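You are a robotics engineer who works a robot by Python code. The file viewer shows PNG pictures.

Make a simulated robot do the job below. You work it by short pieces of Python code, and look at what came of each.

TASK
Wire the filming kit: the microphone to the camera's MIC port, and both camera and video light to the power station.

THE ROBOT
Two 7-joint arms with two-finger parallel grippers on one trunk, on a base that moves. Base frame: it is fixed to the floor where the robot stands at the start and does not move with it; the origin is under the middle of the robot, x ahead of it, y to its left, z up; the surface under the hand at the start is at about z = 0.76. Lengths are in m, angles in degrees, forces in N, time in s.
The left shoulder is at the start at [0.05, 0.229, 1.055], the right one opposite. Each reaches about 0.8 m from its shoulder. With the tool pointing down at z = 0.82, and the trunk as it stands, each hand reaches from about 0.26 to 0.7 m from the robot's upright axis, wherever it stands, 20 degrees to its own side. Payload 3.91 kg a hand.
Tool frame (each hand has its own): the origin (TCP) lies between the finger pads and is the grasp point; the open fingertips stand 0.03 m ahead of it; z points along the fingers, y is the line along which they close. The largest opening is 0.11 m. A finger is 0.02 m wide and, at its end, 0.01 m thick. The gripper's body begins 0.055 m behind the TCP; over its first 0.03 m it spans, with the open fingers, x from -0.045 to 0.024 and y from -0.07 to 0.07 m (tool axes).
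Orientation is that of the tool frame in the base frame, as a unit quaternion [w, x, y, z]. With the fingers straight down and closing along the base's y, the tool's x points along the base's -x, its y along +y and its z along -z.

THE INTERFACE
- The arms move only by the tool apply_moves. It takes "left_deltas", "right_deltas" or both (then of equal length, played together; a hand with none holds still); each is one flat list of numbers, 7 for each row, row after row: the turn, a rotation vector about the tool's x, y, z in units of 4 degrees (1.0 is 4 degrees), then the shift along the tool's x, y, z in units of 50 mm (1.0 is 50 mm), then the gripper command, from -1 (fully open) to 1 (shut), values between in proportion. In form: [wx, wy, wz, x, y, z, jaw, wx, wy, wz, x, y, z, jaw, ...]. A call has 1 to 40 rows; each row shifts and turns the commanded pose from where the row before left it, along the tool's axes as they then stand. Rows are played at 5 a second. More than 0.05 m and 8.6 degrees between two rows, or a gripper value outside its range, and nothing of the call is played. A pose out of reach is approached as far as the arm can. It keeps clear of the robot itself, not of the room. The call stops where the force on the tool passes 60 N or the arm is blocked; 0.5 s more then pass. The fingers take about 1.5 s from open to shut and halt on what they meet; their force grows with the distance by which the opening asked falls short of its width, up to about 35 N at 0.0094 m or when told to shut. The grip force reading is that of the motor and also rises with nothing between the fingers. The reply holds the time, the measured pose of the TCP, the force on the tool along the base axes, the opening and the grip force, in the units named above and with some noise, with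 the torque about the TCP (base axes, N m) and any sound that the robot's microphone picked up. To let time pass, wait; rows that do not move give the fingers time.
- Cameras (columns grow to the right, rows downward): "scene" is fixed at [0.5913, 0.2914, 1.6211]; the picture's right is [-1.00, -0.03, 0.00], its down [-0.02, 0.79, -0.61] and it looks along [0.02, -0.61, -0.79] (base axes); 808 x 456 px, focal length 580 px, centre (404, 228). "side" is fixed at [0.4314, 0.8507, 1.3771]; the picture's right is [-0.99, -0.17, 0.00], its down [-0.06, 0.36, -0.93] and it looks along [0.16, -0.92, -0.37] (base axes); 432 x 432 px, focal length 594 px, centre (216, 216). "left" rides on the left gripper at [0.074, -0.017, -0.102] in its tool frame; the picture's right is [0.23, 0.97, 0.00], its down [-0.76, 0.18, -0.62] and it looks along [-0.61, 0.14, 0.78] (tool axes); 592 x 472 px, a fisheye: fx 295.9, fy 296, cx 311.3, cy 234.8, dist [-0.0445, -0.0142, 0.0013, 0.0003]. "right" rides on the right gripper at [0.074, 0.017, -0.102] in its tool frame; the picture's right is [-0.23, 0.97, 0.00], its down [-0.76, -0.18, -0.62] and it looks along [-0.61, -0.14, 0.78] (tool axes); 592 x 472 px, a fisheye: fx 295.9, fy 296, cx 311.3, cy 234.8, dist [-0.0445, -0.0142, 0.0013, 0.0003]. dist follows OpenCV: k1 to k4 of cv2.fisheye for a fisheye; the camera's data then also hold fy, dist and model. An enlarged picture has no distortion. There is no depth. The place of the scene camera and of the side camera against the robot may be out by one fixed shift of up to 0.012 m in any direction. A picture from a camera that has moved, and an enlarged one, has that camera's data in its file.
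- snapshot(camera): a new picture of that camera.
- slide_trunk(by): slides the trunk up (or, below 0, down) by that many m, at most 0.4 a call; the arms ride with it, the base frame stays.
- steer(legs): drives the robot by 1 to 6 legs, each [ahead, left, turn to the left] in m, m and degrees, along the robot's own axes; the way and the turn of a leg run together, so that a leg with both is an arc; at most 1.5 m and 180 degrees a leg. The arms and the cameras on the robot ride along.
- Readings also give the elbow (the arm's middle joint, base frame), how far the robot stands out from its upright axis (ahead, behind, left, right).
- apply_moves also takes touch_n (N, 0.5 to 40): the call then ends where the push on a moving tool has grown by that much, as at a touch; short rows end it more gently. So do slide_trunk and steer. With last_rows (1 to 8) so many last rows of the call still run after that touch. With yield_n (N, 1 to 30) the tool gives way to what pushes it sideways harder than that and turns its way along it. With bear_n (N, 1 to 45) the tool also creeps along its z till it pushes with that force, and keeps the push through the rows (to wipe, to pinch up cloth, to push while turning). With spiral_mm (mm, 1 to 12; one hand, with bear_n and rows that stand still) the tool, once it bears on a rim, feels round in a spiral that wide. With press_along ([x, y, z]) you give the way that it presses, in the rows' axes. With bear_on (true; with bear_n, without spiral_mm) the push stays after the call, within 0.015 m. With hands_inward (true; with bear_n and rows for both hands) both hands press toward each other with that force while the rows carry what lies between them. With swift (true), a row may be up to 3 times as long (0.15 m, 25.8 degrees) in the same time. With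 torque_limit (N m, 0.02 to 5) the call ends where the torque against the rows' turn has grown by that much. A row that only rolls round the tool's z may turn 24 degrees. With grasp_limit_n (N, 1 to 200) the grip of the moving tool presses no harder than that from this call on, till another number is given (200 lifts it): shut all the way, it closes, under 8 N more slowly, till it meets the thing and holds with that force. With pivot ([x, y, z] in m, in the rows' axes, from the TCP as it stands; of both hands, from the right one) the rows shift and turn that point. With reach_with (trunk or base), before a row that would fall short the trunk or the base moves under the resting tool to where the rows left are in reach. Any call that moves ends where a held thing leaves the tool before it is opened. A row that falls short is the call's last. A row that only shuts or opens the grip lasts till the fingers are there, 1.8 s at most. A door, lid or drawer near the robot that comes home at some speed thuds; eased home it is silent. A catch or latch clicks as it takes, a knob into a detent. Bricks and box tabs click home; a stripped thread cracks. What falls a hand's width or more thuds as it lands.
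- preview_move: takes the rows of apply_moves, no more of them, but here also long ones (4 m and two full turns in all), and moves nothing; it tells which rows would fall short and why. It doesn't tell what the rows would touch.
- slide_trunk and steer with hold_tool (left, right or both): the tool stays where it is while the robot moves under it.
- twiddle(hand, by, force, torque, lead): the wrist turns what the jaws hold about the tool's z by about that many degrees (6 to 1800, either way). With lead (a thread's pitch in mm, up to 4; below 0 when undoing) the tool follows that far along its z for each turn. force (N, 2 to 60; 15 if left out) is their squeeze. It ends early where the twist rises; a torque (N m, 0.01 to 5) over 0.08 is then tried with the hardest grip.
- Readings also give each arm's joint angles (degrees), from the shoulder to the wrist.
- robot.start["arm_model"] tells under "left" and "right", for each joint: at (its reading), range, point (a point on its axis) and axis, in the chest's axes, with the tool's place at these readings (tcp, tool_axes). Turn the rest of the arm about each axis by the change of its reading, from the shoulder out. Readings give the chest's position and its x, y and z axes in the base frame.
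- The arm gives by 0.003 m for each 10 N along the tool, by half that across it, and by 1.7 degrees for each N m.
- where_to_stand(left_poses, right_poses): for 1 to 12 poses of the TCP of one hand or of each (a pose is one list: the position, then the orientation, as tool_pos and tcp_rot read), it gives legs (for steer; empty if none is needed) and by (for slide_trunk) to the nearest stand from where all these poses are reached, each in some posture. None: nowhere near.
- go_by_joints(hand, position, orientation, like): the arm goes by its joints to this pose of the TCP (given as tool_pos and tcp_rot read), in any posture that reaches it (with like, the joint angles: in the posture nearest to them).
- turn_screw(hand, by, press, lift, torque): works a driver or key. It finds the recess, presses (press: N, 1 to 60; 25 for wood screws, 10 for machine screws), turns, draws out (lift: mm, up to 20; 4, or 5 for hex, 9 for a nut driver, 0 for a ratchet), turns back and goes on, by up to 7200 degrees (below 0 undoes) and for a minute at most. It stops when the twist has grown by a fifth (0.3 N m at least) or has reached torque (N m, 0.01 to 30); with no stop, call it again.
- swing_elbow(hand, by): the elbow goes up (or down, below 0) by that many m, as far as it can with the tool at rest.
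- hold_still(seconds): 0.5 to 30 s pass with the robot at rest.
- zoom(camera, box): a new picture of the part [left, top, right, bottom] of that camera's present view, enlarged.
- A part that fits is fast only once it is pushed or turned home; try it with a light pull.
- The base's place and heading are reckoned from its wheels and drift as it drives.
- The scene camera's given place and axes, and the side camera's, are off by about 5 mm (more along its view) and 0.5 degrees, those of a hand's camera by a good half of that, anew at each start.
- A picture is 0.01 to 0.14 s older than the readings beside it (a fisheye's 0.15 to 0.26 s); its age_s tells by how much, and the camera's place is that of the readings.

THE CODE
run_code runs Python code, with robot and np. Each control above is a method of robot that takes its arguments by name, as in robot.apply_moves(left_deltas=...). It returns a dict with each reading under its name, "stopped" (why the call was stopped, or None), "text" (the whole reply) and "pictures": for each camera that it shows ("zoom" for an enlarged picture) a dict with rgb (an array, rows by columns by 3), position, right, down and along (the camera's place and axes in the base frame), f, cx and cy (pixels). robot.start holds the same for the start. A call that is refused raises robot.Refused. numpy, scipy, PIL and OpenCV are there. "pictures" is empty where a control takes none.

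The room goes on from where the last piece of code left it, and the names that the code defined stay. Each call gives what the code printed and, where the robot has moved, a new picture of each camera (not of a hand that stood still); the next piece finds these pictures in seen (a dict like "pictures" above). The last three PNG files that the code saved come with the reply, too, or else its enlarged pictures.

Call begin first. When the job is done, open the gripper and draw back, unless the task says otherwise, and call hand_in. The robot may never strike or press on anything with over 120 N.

Request:
begin()

```text
The code runs in /workdir/runs/start0.
t: 0.0
left_tool_pos: [0.4794, 0.0099, 1.1372]
left_tcp_rot: [0.0, 0.0, 1.0, 0.0]
left_wrist_force: [-0.9, 0.4, -0.2]
left_torque: [-0.01, 0.02, -0.01]
left_grip_width: 0.1098
left_gripper_force: 0.0
left_joint angles: [116.8, 4.4, -79.1, 57.7, -72.7, 114.3, -120.3]
left_elbow: [0.326, 0.2327, 1.1976]
right_tool_pos: [0.3692, -0.3948, 1.1543]
right_tcp_rot: [0.0, 0.0, 1.0, 0.0]
right_wrist_force: [-0.1, 0.3, 0.7]
right_torque: [-0.02, 0.02, -0.03]
right_grip_width: 0.1099
right_gripper_force: 0.1
right_joint angles: [-7.7, 127.6, 29.9, 89.5, -51.1, 106.4, -161.9]
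right_elbow: [0.0961, -0.4679, 1.2501]
trunk travel left (down, up): [-0.275, 0.228]
robot x, y, heading: [-0.0013, -0.0008, -0.3]
stands out: [0.525, 0.295, 0.302, 0.539]
chest position: [0.0002, 0.0004, 1.055]
chest axes: [[1.0, 0.0, 0.0], [0.0, 1.0, 0.0], [0.0, 0.0, 1.0]]
at 0 s; pictures: scene, right, left, side
```

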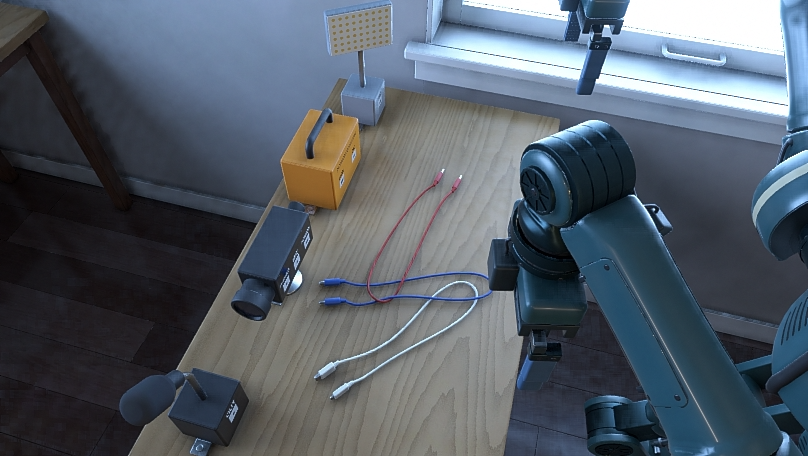

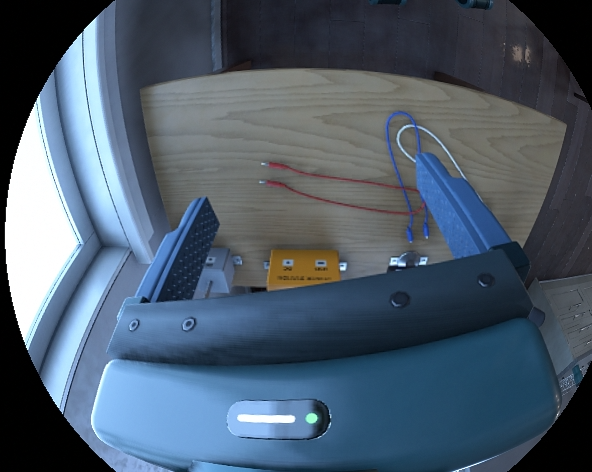

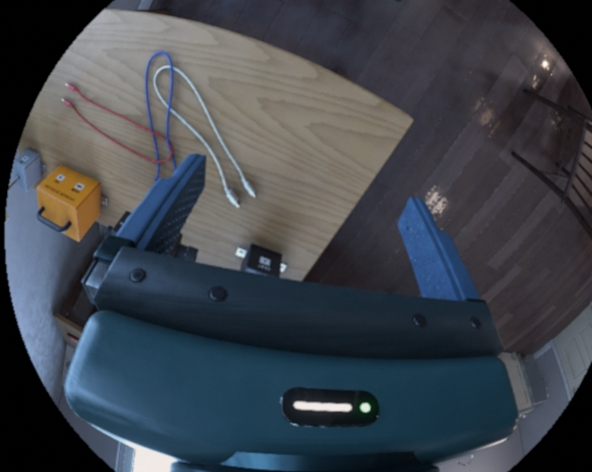

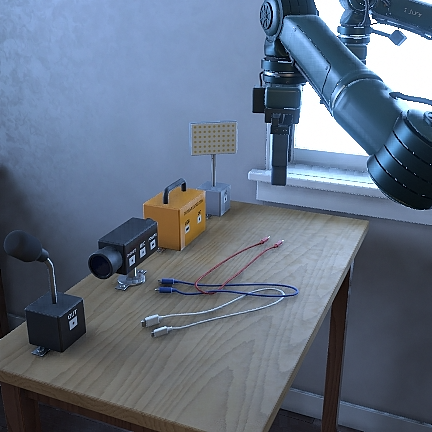

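```python
from PIL import Image
import cv2, json
print(robot.start.keys())
print(robot.start['arm_model'])
def sv(r,name,cam='zoom'):
    Image.fromarray(r['pictures'][cam]['rgb']).save(name)
r=robot.zoom(camera='side',box=[80,160,250,300]); sv(r,'a.png'); print({k:v for k,v in r['pictures']['zoom'].items() if k!='rgb'}, r['pictures']['zoom']['rgb'].shape)
r=robot.zoom(camera='scene',box=[300,150,510,410]); sv(r,'b.png')
r=robot.zoom(camera='side',box=[0,220,180,370]); sv(r,'c.png')
```

```text
dict_keys(['stopped', 'text', 't', 'left_tool_pos', 'left_tcp_rot', 'left_wrist_force', 'left_torque', 'left_grip_width', 'left_gripper_force', 'left_joint angles', 'left_elbow', 'right_tool_pos', 'right_tcp_rot', 'right_wrist_force', 'right_torque', 'right_grip_width', 'right_gripper_force', 'right_joint angles', 'right_elbow', 'trunk travel left (down, up)', 'robot x, y, heading', 'stands out', 'chest position', 'chest axes', 'pictures', 'arm_model'])
{'left': {'at': [116.77, 4.39, -79.1, 57.74, -72.67, 114.28, -120.29], 'range': [[-66.0, 170.0], [-23.0, 147.0], [-147.0, 147.0], [2.0, 144.0], [-164.0, 164.0], [-115.0, 115.0], [-172.0, 172.0]], 'point': [[0.05, 0.1646, 0.0], [0.05, 0.229, 0.0], [0.1328, 0.2361, 0.0418], [0.3256, 0.2331, 0.1433], [0.385, 0.1693, 0.1882], [0.4788, 0.0088, 0.272], [0.4788, 0.0088, 0.217]], 'axis': [[0.0, -1.0, 0.0], [-0.4504, 0.0, 0.8928], [-0.8902, -0.0765, -0.4491], [0.4552, -0.1886, -0.8702], [-0.4599, 0.7871, -0.4111], [0.8635, 0.5044, -0.0001], [0.0001, 0.0, 1.0]], 'slides': [False, False, False, False, False, False, False], 'tcp': [0.4788, 0.0088, 0.082], 'tool_axes': [[-1.0, -0.0001, 0.0001], [-0.0001, 1.0, 0.0], [-0.0001, 0.0, -1.0]]}, 'right': {'at': [-7.67, 127.62, 29.95, 89.48, -51.09, 106.36, -161.89], 'range': [[-66.0, 170.0], [-23.0,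 147.0], [-147.0, 147.0], [2.0, 144.0], [-164.0, 164.0], [-115.0, 115.0], [-172.0, 172.0]], 'point': [[0.05, -0.1646, 0.0], [0.05, -0.229, 0.0], [0.0576, -0.3027, 0.0563], [0.0935, -0.4684, 0.1931], [0.1825, -0.4558, 0.2322], [0.3686, -0.3951, 0.2897], [0.3686, -0.3951, 0.2347]], 'axis': [[0.0, -1.0, 0.0], [-0.9911, 0.0, 0.1334], [0.0815, -0.7921, 0.605], [-0.4032, 0.5289, 0.7468], [0.9122, 0.2975, 0.2818], [-0.3102, 0.9507, 0.0002], [0.0, 0.0002, -1.0]], 'slides': [False, False, False, False, False, False, False], 'tcp': [0.3686, -0.395, 0.0997], 'tool_axes': [[-1.0, 0.0007, 0.0], [0.0007, 1.0, 0.0002], [0.0, 0.0002, -1.0]]}}
{'position': array([0.4314, 0.8507, 1.3771]), 'right': array([-0.9856, -0.1692,  0.    ]), 'down': array([-0.0622,  0.3621, -0.93  ]), 'along': array([ 0.1574, -0.9166, -0.3674]), 'f': 1508.1, 'cx': 345.6, 'cy': 180.4, 'age_s': 0.051} (432, 432, 3)
at 0 s; pictures: a.png, b.png, c.png
```

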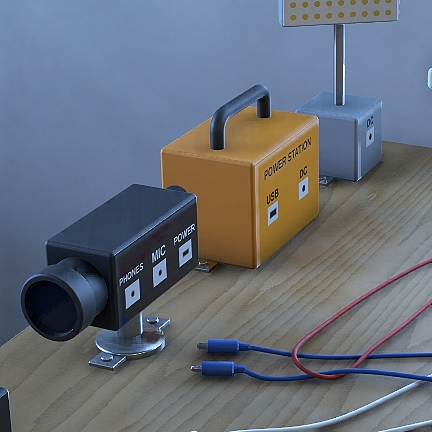

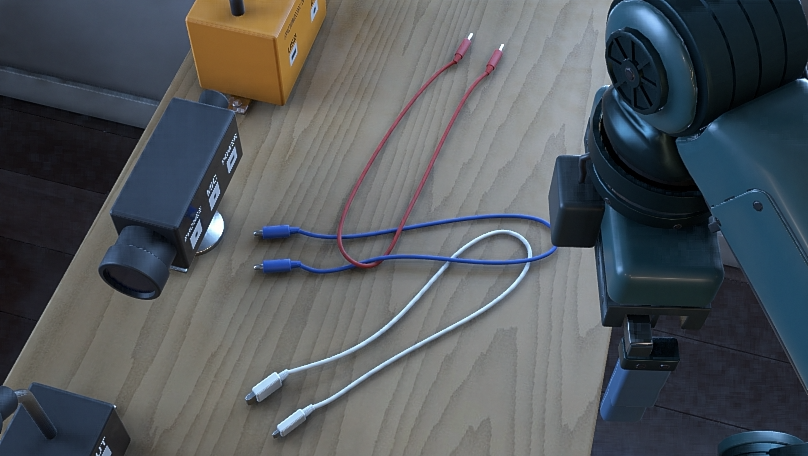

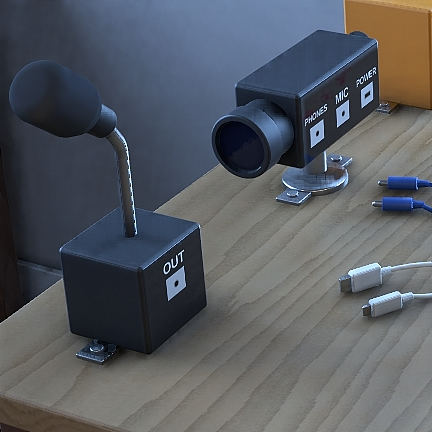

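```python
r=robot.zoom(camera='scene',box=[300,350,380,410]); sv(r,'a.png')
r=robot.zoom(camera='scene',box=[300,265,380,320]); sv(r,'b.png')
r=robot.zoom(camera='scene',box=[410,155,490,205]); sv(r,'c.png')
```

```text
at 0 s; pictures: a.png, b.png, c.png
```

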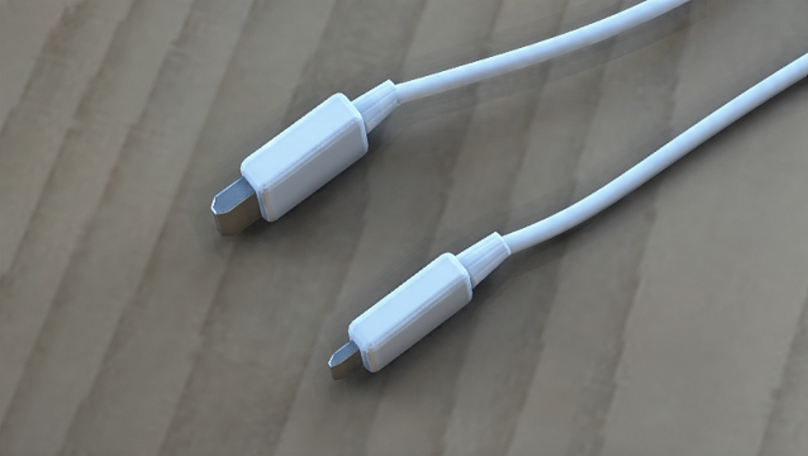

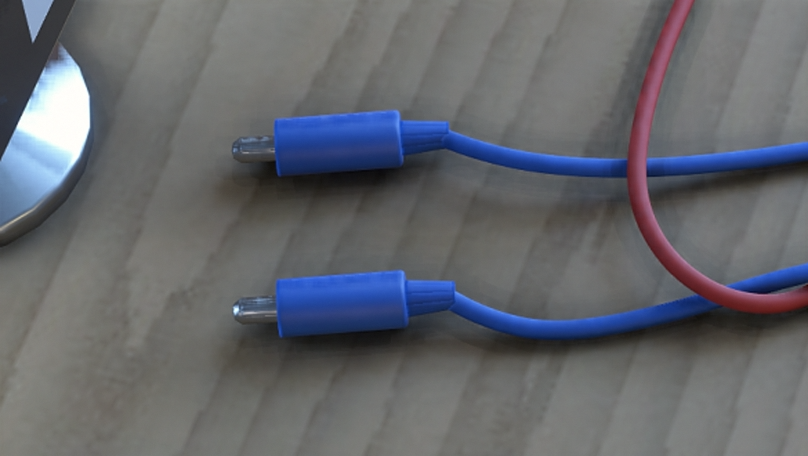

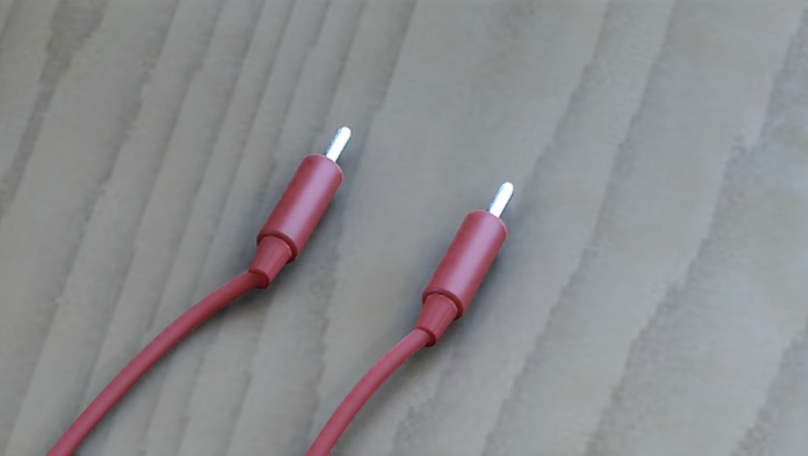

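```python
r=robot.zoom(camera='side',box=[110,215,180,285]); sv(r,'a.png')
r=robot.zoom(camera='side',box=[170,175,240,245]); sv(r,'b.png')
r=robot.zoom(camera='side',box=[125,270,195,340]); sv(r,'c.png')
```

```text
at 0 s; pictures: a.png, b.png, c.png
```

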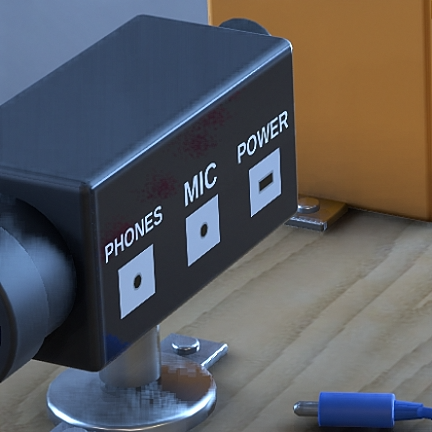

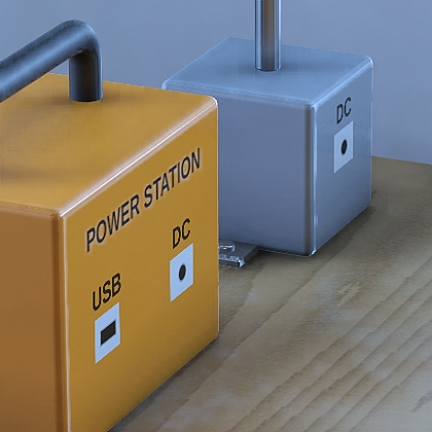

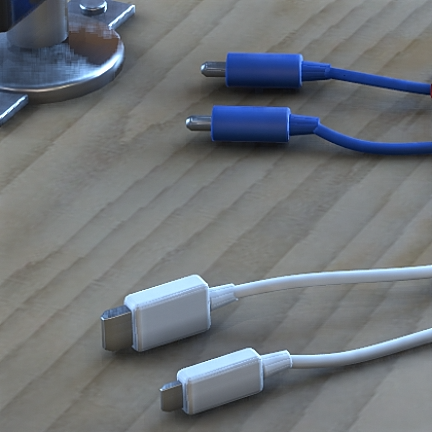

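```python
from scipy.spatial.transform import Rotation as Rot
np.set_printoptions(precision=4,suppress=True,linewidth=160)
S=robot.start
for c,p in S['pictures'].items(): print(c,{k:v for k,v in p.items() if k!='rgb'})
def ray(p,u,v):
    x=(u-p['cx'])/p['f']; y=(v-p['cy'])/p.get('fy',p['f'])
    if p.get('dist') is not None and np.any(np.array(p['dist'])!=0):
        k=p['dist']; td=np.hypot(x,y); t=td
        for _ in range(20):
            t=td/(1+k[0]*t**2+k[1]*t**4+k[2]*t**6+k[3]*t**8)
        s=np.sin(t)/max(td,1e-9); d=np.array([x*s,y*s,np.cos(t)])
    else: d=np.array([x,y,1.])
    w=d[0]*np.array(p['right'])+d[1]*np.array(p['down'])+d[2]*np.array(p['along'])
    return np.array(p['position']),w/np.linalg.norm(w)
def proj(p,X):
    d=np.array(X)-np.array(p['position']); x,y,z=d@np.array(p['right']),d@np.array(p['down']),d@np.array(p['along'])
    if p.get('dist') is not None and np.any(np.array(p['dist'])!=0):
        k=p['dist']; r=np.hypot(x,y); t=np.arctan2(r,z); td=t*(1+k[0]*t**2+k[1]*t**4+k[2]*t**6+k[3]*t**8)
        return np.array([p['cx']+p['f']*td*x/r,p['cy']+p.get('fy',p['f'])*td*y/r])
    return np.array([p['cx']+p['f']*x/z,p['cy']+p.get('fy',p['f'])*y/z])
def tri(rays):
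    A=np.zeros((3,3));b=np.zeros(3)
    for o,d in rays:
        M=np.eye(3)-np.outer(d,d);A+=M;b+=M@o
    X=np.linalg.solve(A,b)
    return X,np.array([np.linalg.norm(np.cross(X-o,d)) for o,d in rays])
def onz(p,u,v,z):
    o,d=ray(p,u,v); return o+d*(z-o[2])/d[2]
sc=S['pictures']['scene']; sd=S['pictures']['side']
pts={'micOUT':((232,412),(73.5,323)),'PHONES':((286,281),(132,260.5)),'MIC':((297,260),(143,252.5)),'POWER':((307.5,240),(153,244.5)),
'USB':((342,181),(187.5,229)),'DC':((354,156),(199.5,219)),
'usbA':((315,378),(141.5,323.5)),'usbC':((331,398),(151.5,334.5)),'blue1':((319,283),(157.5,281)),'blue2':((319,302.5),(155,290)),'red1':((444,169),(270,236)),'red2':((461.5,175),(283,240))}
for k,(a,b) in pts.items(): print(k,*tri([ray(sc,*a),ray(sd,*b)]))
r=robot.zoom(camera='scene',box=[355,255,500,325]); sv(r,'a.png')
r=robot.zoom(camera='side',box=[180,260,300,330]); sv(r,'b.png')
r=robot.zoom(camera='left',box=[120,40,280,220]); sv(r,'c.png')
```

```text
scene {'position': array([0.5913, 0.2914, 1.6211]), 'right': array([-0.9996, -0.0279,  0.    ]), 'down': array([-0.022 ,  0.7901, -0.6126]), 'along': array([ 0.0171, -0.6124, -0.7904]), 'f': 580.4, 'cx': 404.0, 'cy': 228.0, 'age_s': 0.05}
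right {'position': array([ 0.2962, -0.3773,  1.256 ]), 'right': array([0.2274, 0.9738, 0.0007]), 'down': array([ 0.7618, -0.1783,  0.6228]), 'along': array([ 0.6067, -0.1411, -0.7823]), 'f': 295.9, 'cx': 311.3, 'cy': 234.8, 'fy': 296.0, 'dist': array([-0.0445, -0.0142,  0.0013,  0.0003]), 'model': 'fisheye', 'age_s': 0.226}
left {'position': array([ 0.4045, -0.008 ,  1.2381]), 'right': array([-0.2289,  0.9734,  0.0006]), 'down': array([0.7611, 0.1786, 0.6234]), 'along': array([ 0.6068,  0.1431, -0.7818]), 'f': 295.9, 'cx': 311.3, 'cy': 234.8, 'fy': 296.0, 'dist': array([-0.0445, -0.0142,  0.0013,  0.0003]), 'model': 'fisheye', 'age_s': 0.193}
side {'position': array([0.4314, 0.8507, 1.3771]), 'right': array([-0.9856, -0.1692,  0.    ]), 'down': array([-0.0622,  0.3621, -0.93  ]), 'along': array([ 0.1574, -0.9166, -0.3674]), 'f': 593.5, 'cx': 216.0, 'cy': 216.0, 'age_s': 0.051}
micOUT [0.8374 0.0011 0.8162] [0.0044 0.0044]
PHONES [ 0.7883 -0.1981  0.8472] [0.0027 0.0027]
MIC [ 0.7767 -0.2384  0.8475] [0.0026 0.0026]
POWER [ 0.7651 -0.2775  0.8494] [0.002 0.002]
USB [ 0.7242 -0.4346  0.8232] [0.0025 0.0025]
DC [ 0.7071 -0.4981  0.8252] [0.0023 0.0023]
usbA [ 0.7331 -0.0655  0.785 ] [0.0035 0.0035]
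usbC [ 0.7057 -0.0358  0.7829] [0.0036 0.0036]
blue1 [ 0.7475 -0.2357  0.7841] [0.0031 0.0031]
blue2 [ 0.7431 -0.1983  0.783 ] [0.0033 0.0033]
red1 [ 0.5313 -0.5038  0.7889] [0.0034 0.0034]
red2 [ 0.4977 -0.491   0.7862] [0.0028 0.0028]
at 0 s; pictures: a.png, b.png, c.png
```

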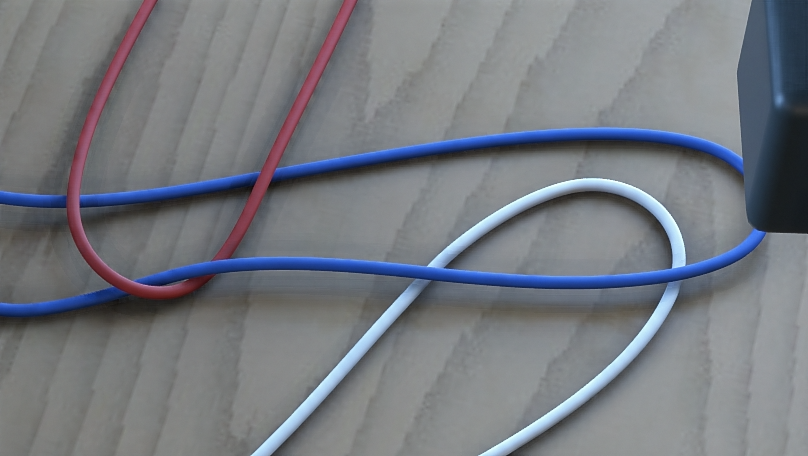

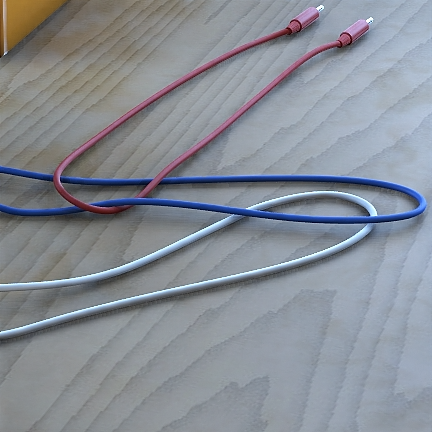

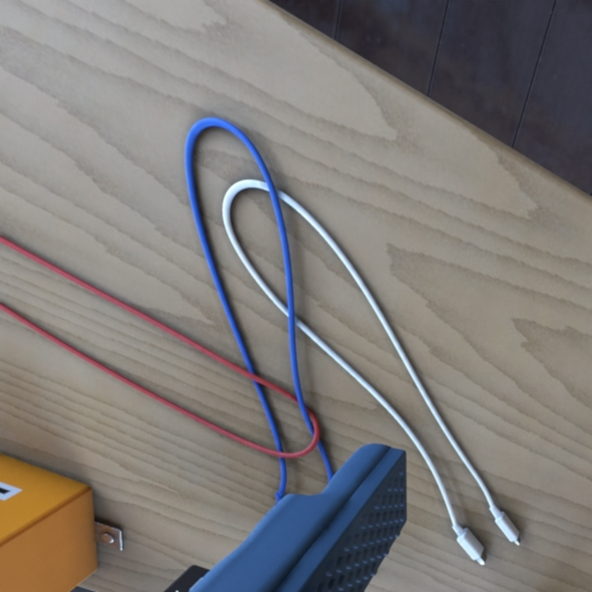

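```python
zt=0.777
a=np.radians(-16); n=np.array([np.cos(a),np.sin(a),0]); t=np.array([-np.sin(a),np.cos(a),0])
def nt(X): return np.array([X@n,X@t,X[2]])
for nm,uv in {'near1':(505,455),'nearR':(560,119),'farR':(339,78),'far2':(128,455)}.items():
    X=onz(sc,*uv,zt); print(nm,X,nt(X))
pl=S['pictures']['left']; pr=S['pictures']['right']
for nm,uv in {'nearL':(413,119),'nearR':(105,9)}.items():
    X=onz(pl,*uv,0.76); print('L',nm,X,nt(X))
for nm,uv in {'nearL':(567,124),'nearR':(140,89),'red1':(260,182),'red2':(262,163.5)}.items():
    X=onz(pr,*uv,0.765); print('R',nm,X,nt(X))
print('wheel',onz(sc,590,430,0.1))
print('sill',tri([ray(sc,405,45),ray(sd,249,171)]))
print('panel',tri([ray(sc,323,10),ray(sd,190,123)]),tri([ray(sc,391,1),ray(sd,237,121)]),tri([ray(sc,330,55),ray(sd,191,155)]))
print('lightDC',tri([ray(sc,379.5,103),ray(sd,226,199)]))
red=[(444,169),(434,184),(415,202),(395,228),(378,255),(369,278),(371,294),(383,301),(395,294),(408,268),(425,236),(441,205),(453,190),(461.5,175)]
P=np.array([onz(sc,*uv,zt+.004) for uv in red]); print('red len',np.linalg.norm(np.diff(P,axis=0),axis=1).sum())
blue=[(319,283),(345,282),(375,285),(420,278),(465,273),(488,277),(492,288),(478,297),(440,298),(400,296),(355,304),(345,300),(319,302)]
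P=np.array([onz(sc,*uv,zt+.004) for uv in blue]); print('blue len',np.linalg.norm(np.diff(P,axis=0),axis=1).sum())
r=robot.zoom(camera='right',box=[255,245,350,290]); sv(r,'a.png')
r=robot.zoom(camera='right',box=[150,150,250,300]); sv(r,'b.png')
r=robot.zoom(camera='scene',box=[490,300,600,400]); sv(r,'c.png')
```

```text
near1 [0.4557 0.0388 0.777 ] [0.4274 0.1629 0.777 ]
nearR [ 0.282  -0.6688  0.777 ] [ 0.4555 -0.5652  0.777 ]
farR [ 0.7712 -0.7949  0.777 ] [ 0.9605 -0.5516  0.777 ]
far2 [0.9878 0.0536 0.777 ] [0.9348 0.3238 0.777 ]
L nearL [0.4885 0.1912 0.76  ] [0.4169 0.3185 0.76  ]
L nearR [ 0.3415 -0.4158  0.76  ] [ 0.4429 -0.3055  0.76  ]
R nearL [0.4902 0.194  0.765 ] [0.4177 0.3216 0.765 ]
R nearR [ 0.2712 -0.6949  0.765 ] [ 0.4522 -0.5932  0.765 ]
R red1 [ 0.5302 -0.5315  0.765 ] [ 0.6562 -0.3648  0.765 ]
R red2 [ 0.4941 -0.5158  0.765 ] [ 0.6171 -0.3596  0.765 ]
wheel [ 0.1201 -0.2336  0.1   ]
sill (array([ 0.6188, -0.8053,  0.8612]), array([0.001, 0.001]))
panel (array([ 0.7638, -0.6666,  1.0286]), array([0.002, 0.002])) (array([ 0.6414, -0.693 ,  1.0327]), array([0.0014, 0.0014])) (array([ 0.7573, -0.645 ,  0.9474]), array([0.0015, 0.0015]))
lightDC (array([ 0.6656, -0.6551,  0.8245]), array([0.0033, 0.0033]))
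red len 0.6776678828661489
blue len 0.6152503849641155
at 0 s; pictures: a.png, b.png, c.png
```

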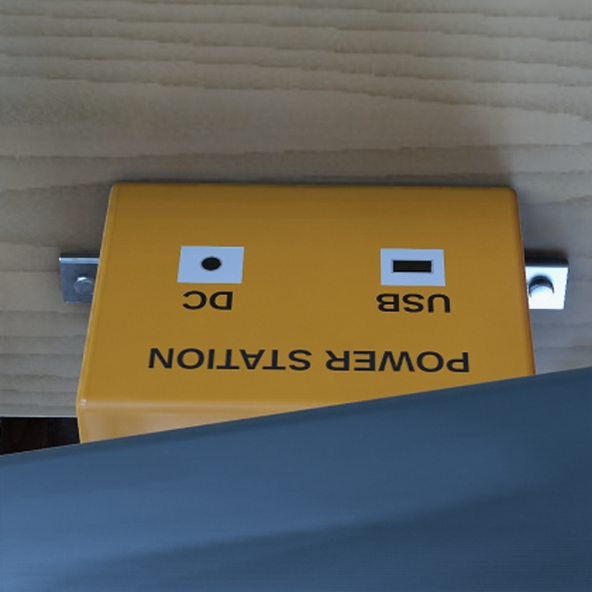

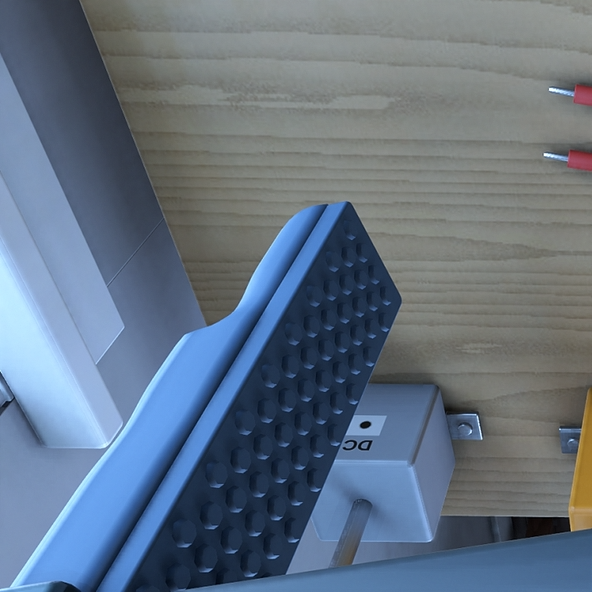

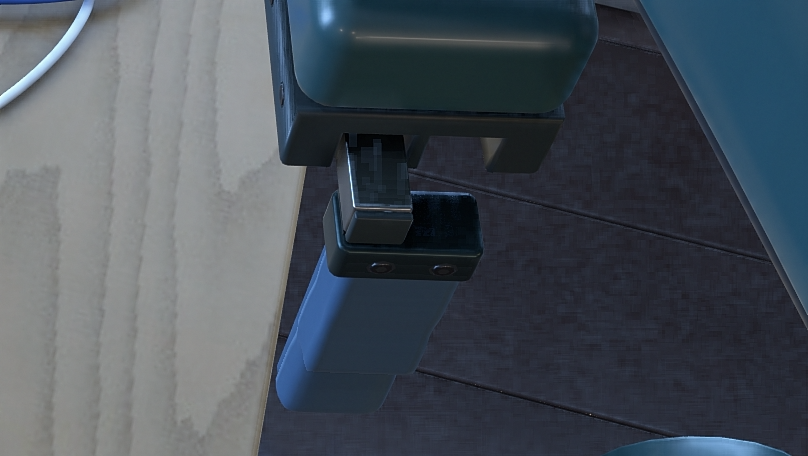

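```python
UP=np.array([0,0,1.])
last=dict(S)
def upd(r):
    global last
    for k,v in r.items():
        if k!='pictures': last[k]=v
    return r
def q2R(q): return Rot.from_quat([q[1],q[2],q[3],q[0]]).as_matrix()
def R2q(R):
    q=Rot.from_matrix(R).as_quat(); return [q[3],q[0],q[1],q[2]]
def pose(h): return np.array(last[h+'_tool_pos']),q2R(last[h+'_tcp_rot'])
def Rtool(yaw,tilt,roll=0):
    y=np.radians(yaw);a=np.radians(tilt)
    d=np.array([np.cos(y),np.sin(y),0]); z=np.sin(a)*d-np.cos(a)*UP; x=-(np.cos(a)*d+np.sin(a)*UP)
    R=np.column_stack([x,np.cross(z,x),z])
    return Rot.from_rotvec(d*np.radians(roll)).as_matrix()@R
jaw={'left':-1.,'right':-1.}
def w2j(w): return float(np.clip(1-2*w/0.11,-1,1))
def mkrows(p0,R0,wps,g,step=0.03,astep=6.):
    rows=[]
    for p1,R1 in wps:
        rv=Rot.from_matrix(R0.T@R1).as_rotvec()
        N=int(max(1,np.ceil(np.linalg.norm(p1-p0)/step),np.ceil(np.degrees(np.linalg.norm(rv))/astep)))
        for i in range(N):
            Ri=R0@Rot.from_rotvec(rv*i/N).as_matrix()
            rows.append(list(np.degrees(rv/N)/4)+list(Ri.T@(p1-p0)/N/0.05)+[g])
        p0,R0=np.array(p1),R1
    return rows
def flat(rows): return [float(x) for r in rows for x in r]
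def rep(h):
    p,R=pose(h)
    print(h,'t',last['t'],'p',p,'F',last[h+'_wrist_force'],'T',last[h+'_torque'],'w',last[h+'_grip_width'],'gf',last[h+'_gripper_force'],'q',last[h+'_joint angles'],'elb',last[h+'_elbow'],'stop',last['stopped'])
def path(h,wps,g=None,step=0.03,astep=6.,quiet=False,**kw):
    if g is not None: jaw[h]=g
    p0,R0=pose(h); rows=mkrows(p0,R0,[(np.array(p,float),R) for p,R in wps],jaw[h],step,astep)
    for i in range(0,len(rows),40):
        r=upd(robot.apply_moves(**{h+'_deltas':flat(rows[i:i+40])},**kw))
        if r['stopped']: break
    if not quiet:
        rep(h); p,R=pose(h); print('   err mm',(p-np.array(wps[-1][0]))*1000,'deg',round(np.degrees(Rot.from_matrix(R.T@wps[-1][1]).magnitude()),2))
    return r
def go(h,p,R=None,**kw):
    if R is None: R=pose(h)[1]
    return path(h,[(p,R)],**kw)
def prev(h,wps):
    p0,R0=pose(h); rows=mkrows(p0,R0,[(np.array(p,float),R) for p,R in wps],jaw[h],0.06,12)
    r=robot.preview_move(**{h+'_deltas':flat(rows)}); print(r['text']); return r
def grip(h,w=None,n=1,**kw):
    jaw[h]=1. if w is None else w2j(w)
    r=upd(robot.apply_moves(**{h+'_deltas':[0,0,0,0,0,0,jaw[h]]*n},**kw)); rep(h); return r
prev('right',[([0.40,-0.27,1.10],Rtool(0,15))])
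r=go('right',[0.40,-0.27,1.10],Rtool(0,15)); print(r['text'])
```

```text
every row is in reach
right t 1.5 p [ 0.3988 -0.2702  1.1004] F [-0.6, -0.3, 0.2] T [0.01, -0.01, 0.01] w 0.1099 gf 0.0 q [-10.9, 132.9, 35.4, 110.9, -53.7, 78.6, -140.2] elb [0.1044, -0.4469, 1.2681] stop None
   err mm [-1.2 -0.2  0.4] deg 0.17
t: 1.5
left_tool_pos: [0.4793, 0.0096, 1.1373]
left_tcp_rot: [0.0, 0.0, 1.0, 0.0]
left_wrist_force: [-0.4, 0.2, 0.4]
left_torque: [-0.02, -0.01, 0.0]
left_grip_width: 0.1098
left_gripper_force: 0.1
left_joint angles: [116.8, 4.4, -79.1, 57.7, -72.7, 114.3, -120.3]
left_elbow: [0.326, 0.2327, 1.1976]
right_tool_pos: [0.3988, -0.2702, 1.1004]
right_tcp_rot: [0.131, -0.001, 0.991, -0.001]
right_wrist_force: [-0.6, -0.3, 0.2]
right_torque: [0.01, -0.01, 0.01]
right_grip_width: 0.1099
right_gripper_force: 0.0
right_joint angles: [-10.9, 132.9, 35.4, 110.9, -53.7, 78.6, -140.2]
right_elbow: [0.1044, -0.4469, 1.2681]
right joints allow a turn about the tool's z of: [320.0, -40.0]
trunk travel left (down, up): [-0.275, 0.228]
robot x, y, heading: [-0.0013, -0.0008, -0.3]
stands out: [0.525, 0.295, 0.301, 0.523]
chest position: [0.0002, 0.0002, 1.055]
chest axes: [[1.0, 0.0, 0.0], [0.0, 1.0, 0.0002], [0.0, -0.0002, 1.0]]
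at 2 s; pictures: scene, right, side
```

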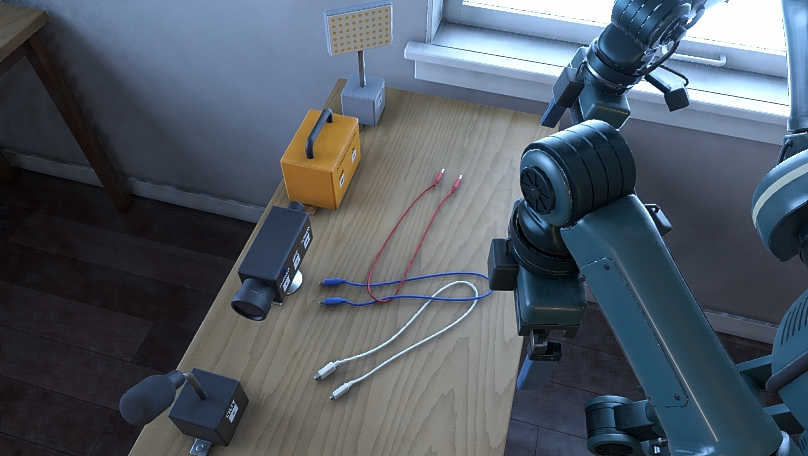

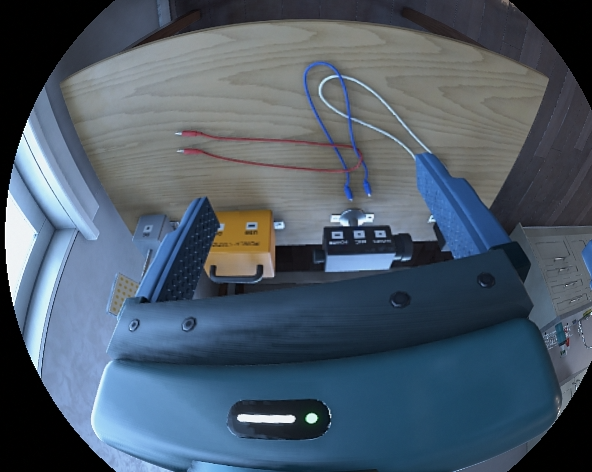

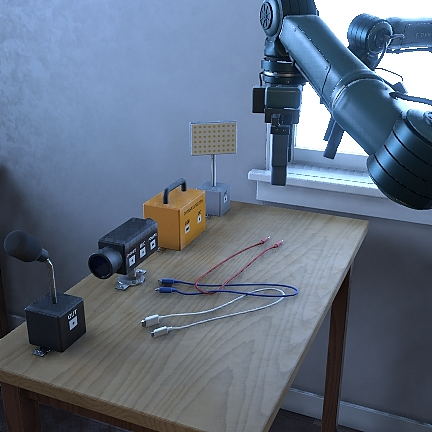

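```python
r=upd(robot.swing_elbow(hand='right',by=-0.25)); rep('right'); print(last['stands out'])
r=upd(robot.steer(legs=[[0,0,-13.5],[0.11,0,0]])); print(r['text'])
```

```text
right t 3.6 p [ 0.3989 -0.2702  1.1009] F [0.1, 0.6, -0.7] T [0.0, -0.06, -0.03] w 0.1099 gf 0.1 q [-66.7, 120.4, 107.1, 111.0, -76.6, 110.7, -125.5] elb [0.2065, -0.4887, 1.1312] stop None
[0.525, 0.295, 0.302, 0.554]
t: 5.8
left_tool_pos: [0.5747, -0.1279, 1.1359]
left_tcp_rot: [0.0, 0.116, 0.993, 0.001]
left_wrist_force: [-0.3, 0.0, 0.8]
left_torque: [0.01, 0.0, 0.0]
left_grip_width: 0.1098
left_gripper_force: 0.0
left_joint angles: [116.6, 4.5, -79.1, 58.1, -72.7, 114.1, -120.1]
left_elbow: [0.4811, 0.1261, 1.1985]
right_tool_pos: [0.4333, -0.3817, 1.1004]
right_tcp_rot: [0.13, 0.115, 0.985, -0.014]
right_wrist_force: [0.7, 0.7, -0.3]
right_torque: [-0.02, 0.01, 0.01]
right_grip_width: 0.1099
right_gripper_force: 0.0
right_joint angles: [-66.5, 120.4, 106.9, 111.0, -76.6, 110.6, -125.6]
right_elbow: [0.1959, -0.5459, 1.1308]
trunk travel left (down, up): [-0.277, 0.226]
robot x, y, heading: [0.1082, -0.0246, -13.6]
stands out: [0.526, 0.295, 0.302, 0.554]
chest position: [0.1085, -0.0266, 1.0569]
chest axes: [[0.9726, -0.2324, -0.0004], [0.2324, 0.9726, 0.0], [0.0004, -0.0001, 1.0]]
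at 6 s; pictures: scene, right, left, side
```

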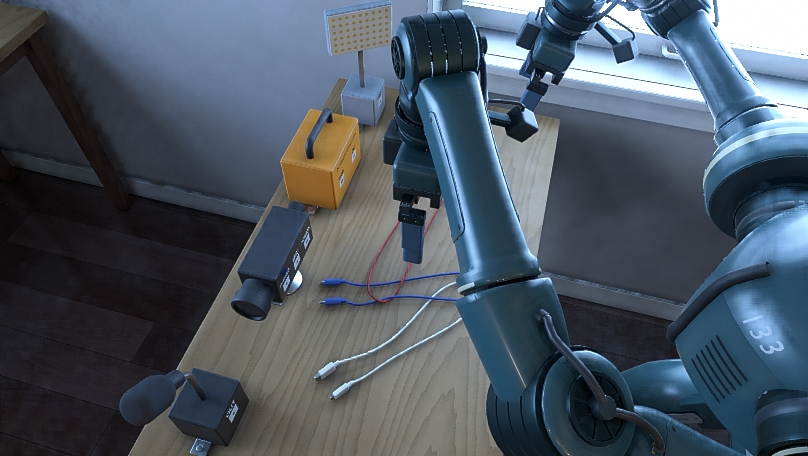

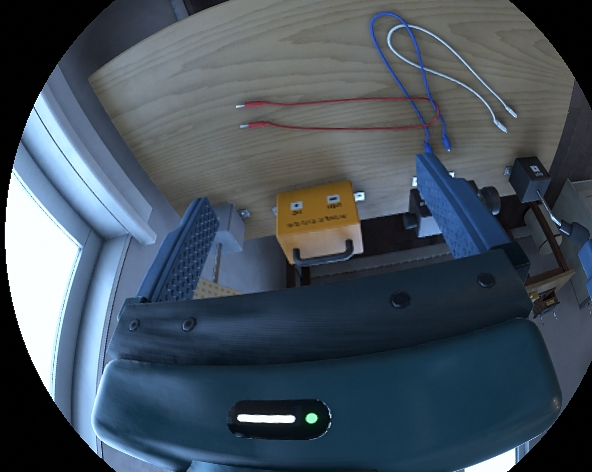

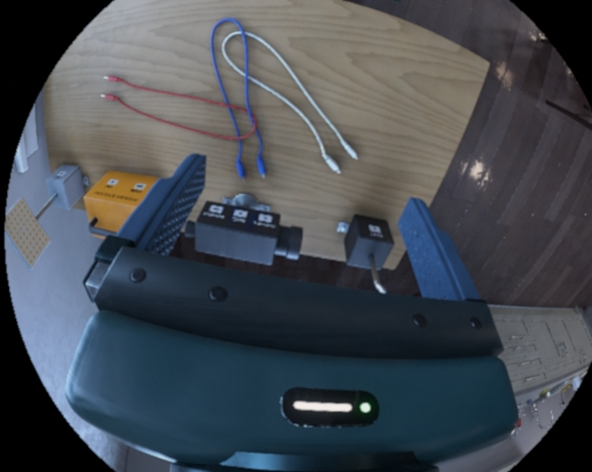

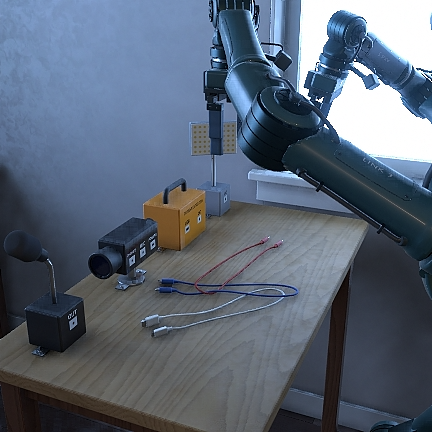

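```python
YAW=-13.8
a=np.radians(YAW); n=np.array([np.cos(a),np.sin(a),0]); t=np.array([-np.sin(a),np.cos(a),0])
def nt(X): X=np.array(X); return np.array([X@n,X@t,X[2]])
def W(a,b,z): return a*n+b*t+z*UP
def RT(yaw=0,tilt=25,roll=0): return Rtool(YAW+yaw,tilt,roll)
AM=S['arm_model']
def fk(h,q,chest=None):
    m=AM[h]; R=np.eye(3); p=np.zeros(3); pts=[]
    for i in range(7):
        pt=np.array(m['point'][i]); pts.append(R@pt+p)
        Ri=Rot.from_rotvec(np.array(m['axis'][i])/np.linalg.norm(m['axis'][i])*np.radians(q[i]-m['at'][i])).as_matrix()
        p=R@(pt-Ri@pt)+p; R=R@Ri
    tcp=R@np.array(m['tcp'])+p; Rt=R@np.array(m['tool_axes']).T
    C=np.array(last['chest axes']).T; c=np.array(last['chest position']) if chest is None else chest
    return C@tcp+c,C@Rt,np.array([C@x+c for x in pts])
for h in ('left','right'):
    p,R,pts=fk(h,last[h+'_joint angles']); print(p,pose(h)[0],pts[3],last[h+'_elbow']); print(R-pose(h)[1])
print(last['right_tcp_rot'])
ports={'micOUT':np.array([0.8374,0.0011,0.8162]),'PHONES':np.array([0.7883,-0.1981,0.8472]),'MIC':np.array([0.7767,-0.2384,0.8475]),'POWER':np.array([0.7651,-0.2775,0.8494]),'USB':np.array([0.7242,-0.4346,0.8232]),'DC':np.array([0.7071,-0.4981,0.8252]),'lightDC':np.array([0.6656,-0.6551,0.8245])}
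for k,v in ports.items(): print(k,nt(v))
prev('left',[(W(0.62,0.10,1.0),RT(0,25)),(W(0.66,0.12,0.90),RT(0,30))])
r=path('left',[(W(0.62,0.10,1.0),RT(0,25)),(W(0.66,0.12,0.90),RT(0,30))])
```

```text
[ 0.576  -0.1296  1.1372] [ 0.5747 -0.1279  1.1359] [0.48   0.1249 1.1992] [0.4811, 0.1261, 1.1985]
[[ 0.0005  0.002  -0.0006]
 [ 0.002  -0.0005 -0.0024]
 [ 0.0001 -0.0025 -0.    ]]
[ 0.4339 -0.3823  1.101 ] [ 0.4333 -0.3817  1.1004] [ 0.1964 -0.548   1.1313] [0.1959, -0.5459, 1.1308]
[[ 0.0003 -0.0004  0.0015]
 [-0.0004  0.0001 -0.0001]
 [-0.0015  0.0002  0.0004]]
[0.13, 0.115, 0.985, -0.014]
micOUT [0.813  0.2008 0.8162]
PHONES [ 0.8128 -0.0043  0.8472]
MIC [ 0.8111 -0.0462  0.8475]
POWER [ 0.8092 -0.087   0.8494]
USB [ 0.807  -0.2493  0.8232]
DC [ 0.8055 -0.3151  0.8252]
lightDC [ 0.8027 -0.4774  0.8245]
every row is in reach
left t 8.4 p [ 0.6683 -0.0414  0.9016] F [-0.1, 0.3, -0.4] T [-0.04, 0.01, 0.01] w 0.1098 gf 0.1 q [100.6, 32.9, -102.0, 100.8, -111.2, 71.4, -107.4] elb [0.5046, 0.2705, 1.1029] stop None
   err mm [-1.2726 -0.504   1.6   ] deg 0.19
at 8 s; pictures: scene, left, side
```

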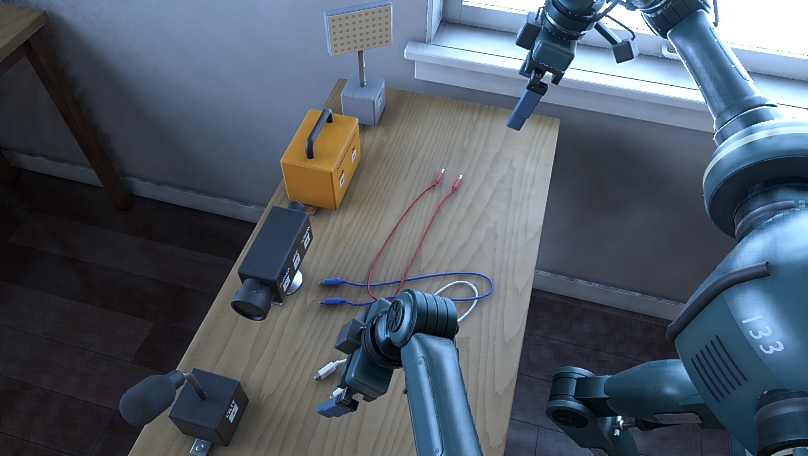

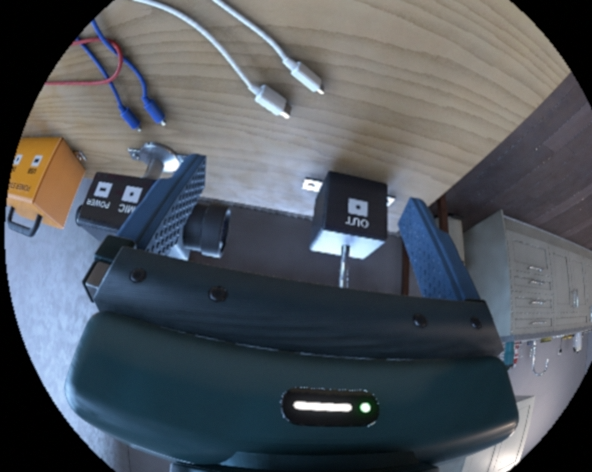

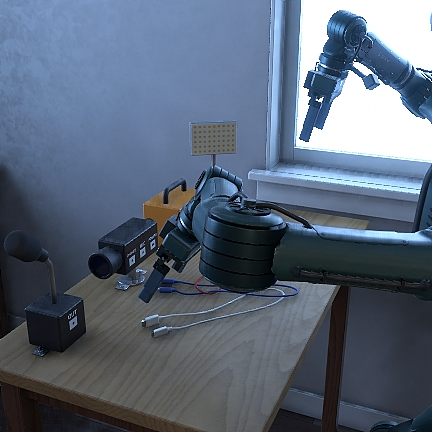

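```python
def zoomat(cam,X,half=40,base=None):
    p=base if base is not None else robot.snapshot(camera=cam)['pictures'][cam]
    u,v=proj(p,X); H,Wd=p['rgb'].shape[:2]
    u=np.clip(u,half,Wd-half); v=np.clip(v,half,H-half)
    r=robot.zoom(camera=cam,box=[int(u-half),int(v-half),int(u+half),int(v+half)])
    z=r['pictures']['zoom']; return z
def save(z,name,marks=None,flip=False):
    im=np.ascontiguousarray(z['rgb']).copy()
    for m in (marks or []):
        u,v=m if len(m)==2 else proj(z,m)
        cv2.drawMarker(im,(int(round(u)),int(round(v))),(255,255,0),cv2.MARKER_CROSS,14,1)
    if flip: im=im[::-1,::-1]
    Image.fromarray(im).save(name)
z=zoomat('left',ports['micOUT'],45); save(z,'a.png',[ports['micOUT']]); print({k:v for k,v in z.items() if k!='rgb'})
z=zoomat('left',[0.71,-0.055,0.775],50); save(z,'b.png')
z=zoomat('left',ports['POWER'],45); save(z,'c.png',[ports['POWER'],ports['MIC']])
```

```text
{'position': array([ 0.5533, -0.0295,  0.9513]), 'right': array([ 0.0455,  0.9926, -0.1124]), 'down': array([0.3778, 0.0871, 0.9218]), 'along': array([ 0.9247, -0.0844, -0.371 ]), 'f': 1821.7, 'cx': -60.2, 'cy': 387.5, 'age_s': 0.205}
at 8 s; pictures: a.png, b.png, c.png
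```

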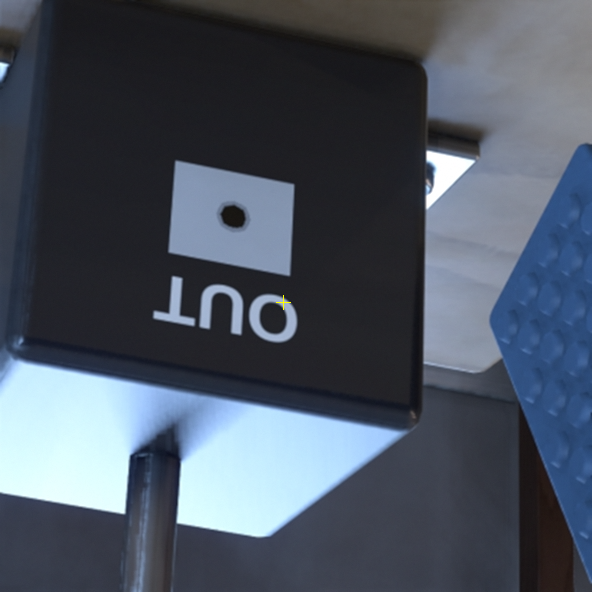

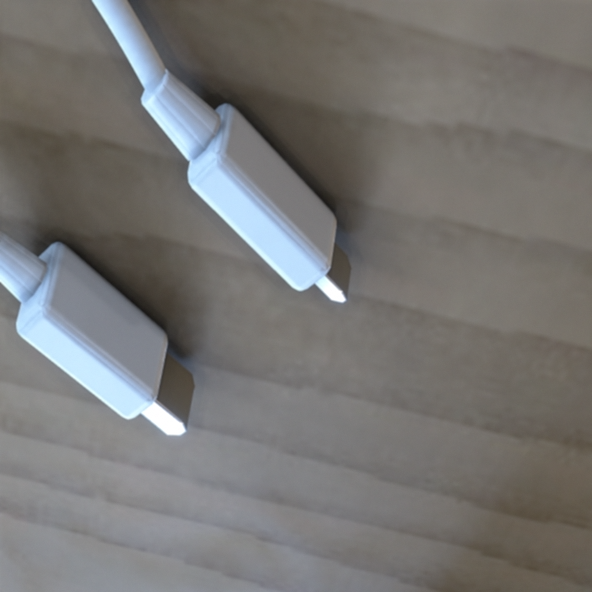

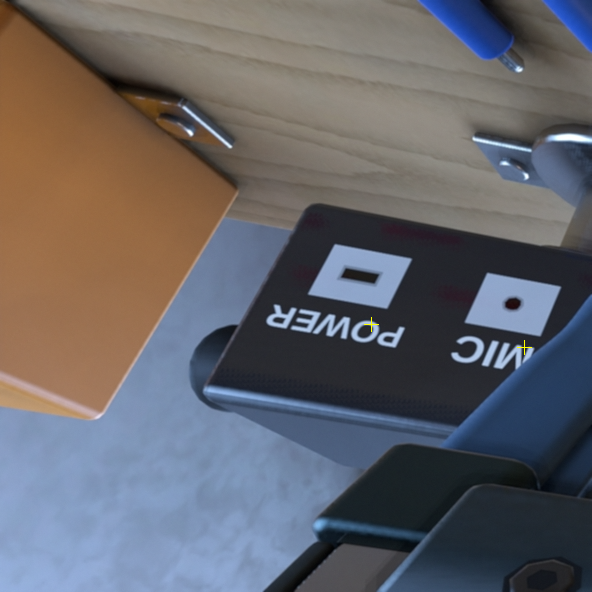

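```python
for k in ports: ports[k]=ports[k]+np.array([0,-0.006,-0.016])
def holes(z,X):
    g=cv2.GaussianBlur(z['rgb'][:,:,2].astype(np.float32),(0,0),1.2)
    u0,v0=proj(z,X); s=z['f']/((np.array(X)-z['position'])@z['along'])  # px per m
    out=[]
    H,Wd=g.shape; R=int(0.022*s)
    sub=g[max(0,int(v0)-R):int(v0)+R,max(0,int(u0)-R):int(u0)+R]
    if sub.size==0: return None
    for th in np.linspace(sub.min()+12,np.percentile(sub,97)*0.55,4):
        m=(g<th).astype(np.uint8); N,lab,st,ce=cv2.connectedComponentsWithStats(m)
        for i in range(1,N):
            A=st[i,4]/s**2*1e6
            if A<2.5 or A>110: continue
            if np.hypot(ce[i][0]-u0,ce[i][1]-v0)>0.014*s: continue
            mk=(lab==i).astype(np.uint8)
            cs,_=cv2.findContours(mk,cv2.RETR_EXTERNAL,cv2.CHAIN_APPROX_NONE)
            if st[i,4]/max(1,cv2.contourArea(cv2.convexHull(cs[0])))<0.88: continue
            k1=max(2,int(0.0013*s)); k2=max(k1+2,int(0.0026*s))
            dt=cv2.distanceTransform(1-mk,cv2.DIST_L2,3); ring=g[(dt>k1)&(dt<=k2)]
            lo=np.percentile(ring,5); inn=g[mk>0].mean()
            if lo<inn+40 or lo<0.7*np.median(ring): continue
            th2=inn+0.35*(np.median(ring)-inn); m2=(g<th2)&(dt<=k1); yy,xx=np.nonzero(m2)
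            out.append((np.hypot(xx.mean()-u0,yy.mean()-v0),xx.mean()+0.5,yy.mean()+0.5))
    if not out: return None
    return min(out)[1:]
obs=[]; crops=[]
def survey(h,names):
    r=upd(robot.hold_still(seconds=0.5))
    base=robot.snapshot(camera=h)['pictures'][h]
    for k in names:
        u,v=proj(base,ports[k])
        if not(30<u<560 and 15<v<270): continue
        z=zoomat(h,ports[k],40,base); uv=holes(z,ports[k])
        if uv is None: print(k,'none'); continue
        obs.append(dict(h=h,k=k,z={a:b for a,b in z.items() if a!='rgb'},uv=uv,pose=pose(h),base={a:b for a,b in base.items() if a!='rgb'}))
        im=z['rgb'].copy(); cv2.drawMarker(im,(int(uv[0]),int(uv[1])),(255,255,0),cv2.MARKER_CROSS,10,1)
        im=cv2.copyMakeBorder(im,70,70,70,70,cv2.BORDER_CONSTANT)[int(uv[1]):int(uv[1])+140,int(uv[0]):int(uv[0])+140].copy()
        cv2.putText(im,f'{len(obs)-1}{k}',(2,12),0,0.45,(0,255,0),1); crops.append(im)
def sheet(ims,name,nc=8):
    ims=list(ims)
    while len(ims)%nc: ims.append(np.zeros_like(ims[0]))
    Image.fromarray(np.vstack([np.hstack(ims[i:i+nc]) for i in range(0,len(ims),nc)])).save(name)
LN=['micOUT','PHONES','MIC','POWER','USB','DC']
survey('left',LN)
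for p,R in [(W(0.70,0.17,0.87),RT(0,25)),(W(0.70,0.14,0.88),RT(30,20)),(W(0.70,0.22,0.88),RT(-30,25)),(W(0.70,0.08,0.90),RT(-35,10)),(W(0.69,0.0,0.89),RT(-20,30,15)),(W(0.69,-0.05,0.88),RT(0,25)),(W(0.68,-0.08,0.90),RT(25,20,-15)),(W(0.68,-0.03,0.95),RT(0,0))]:
    r=go('left',p,R,quiet=True); print(r['stopped'],(pose('left')[0]-p)*1000)
    if r['stopped']: break
    survey('left',LN)
sheet(crops,'a.png')
```

```text
PHONES none
None [ 2.1553  0.5806 -1.7   ]
None [ 0.4113 -0.7854  0.8   ]
None [ 0.5286  0.1239 -1.4   ]
MIC none
POWER none
None [-1.2767 -1.3173  2.6   ]
None [ 0.0173  0.9881 -0.9   ]
USB none
None [ 0.844   1.4448 -0.4   ]
None [0.4114 0.0935 1.3   ]
USB none
DC none
None [-0.8153 -0.8632 -0.4   ]
micOUT none
at 26 s; pictures: scene, left, side, a.png
```

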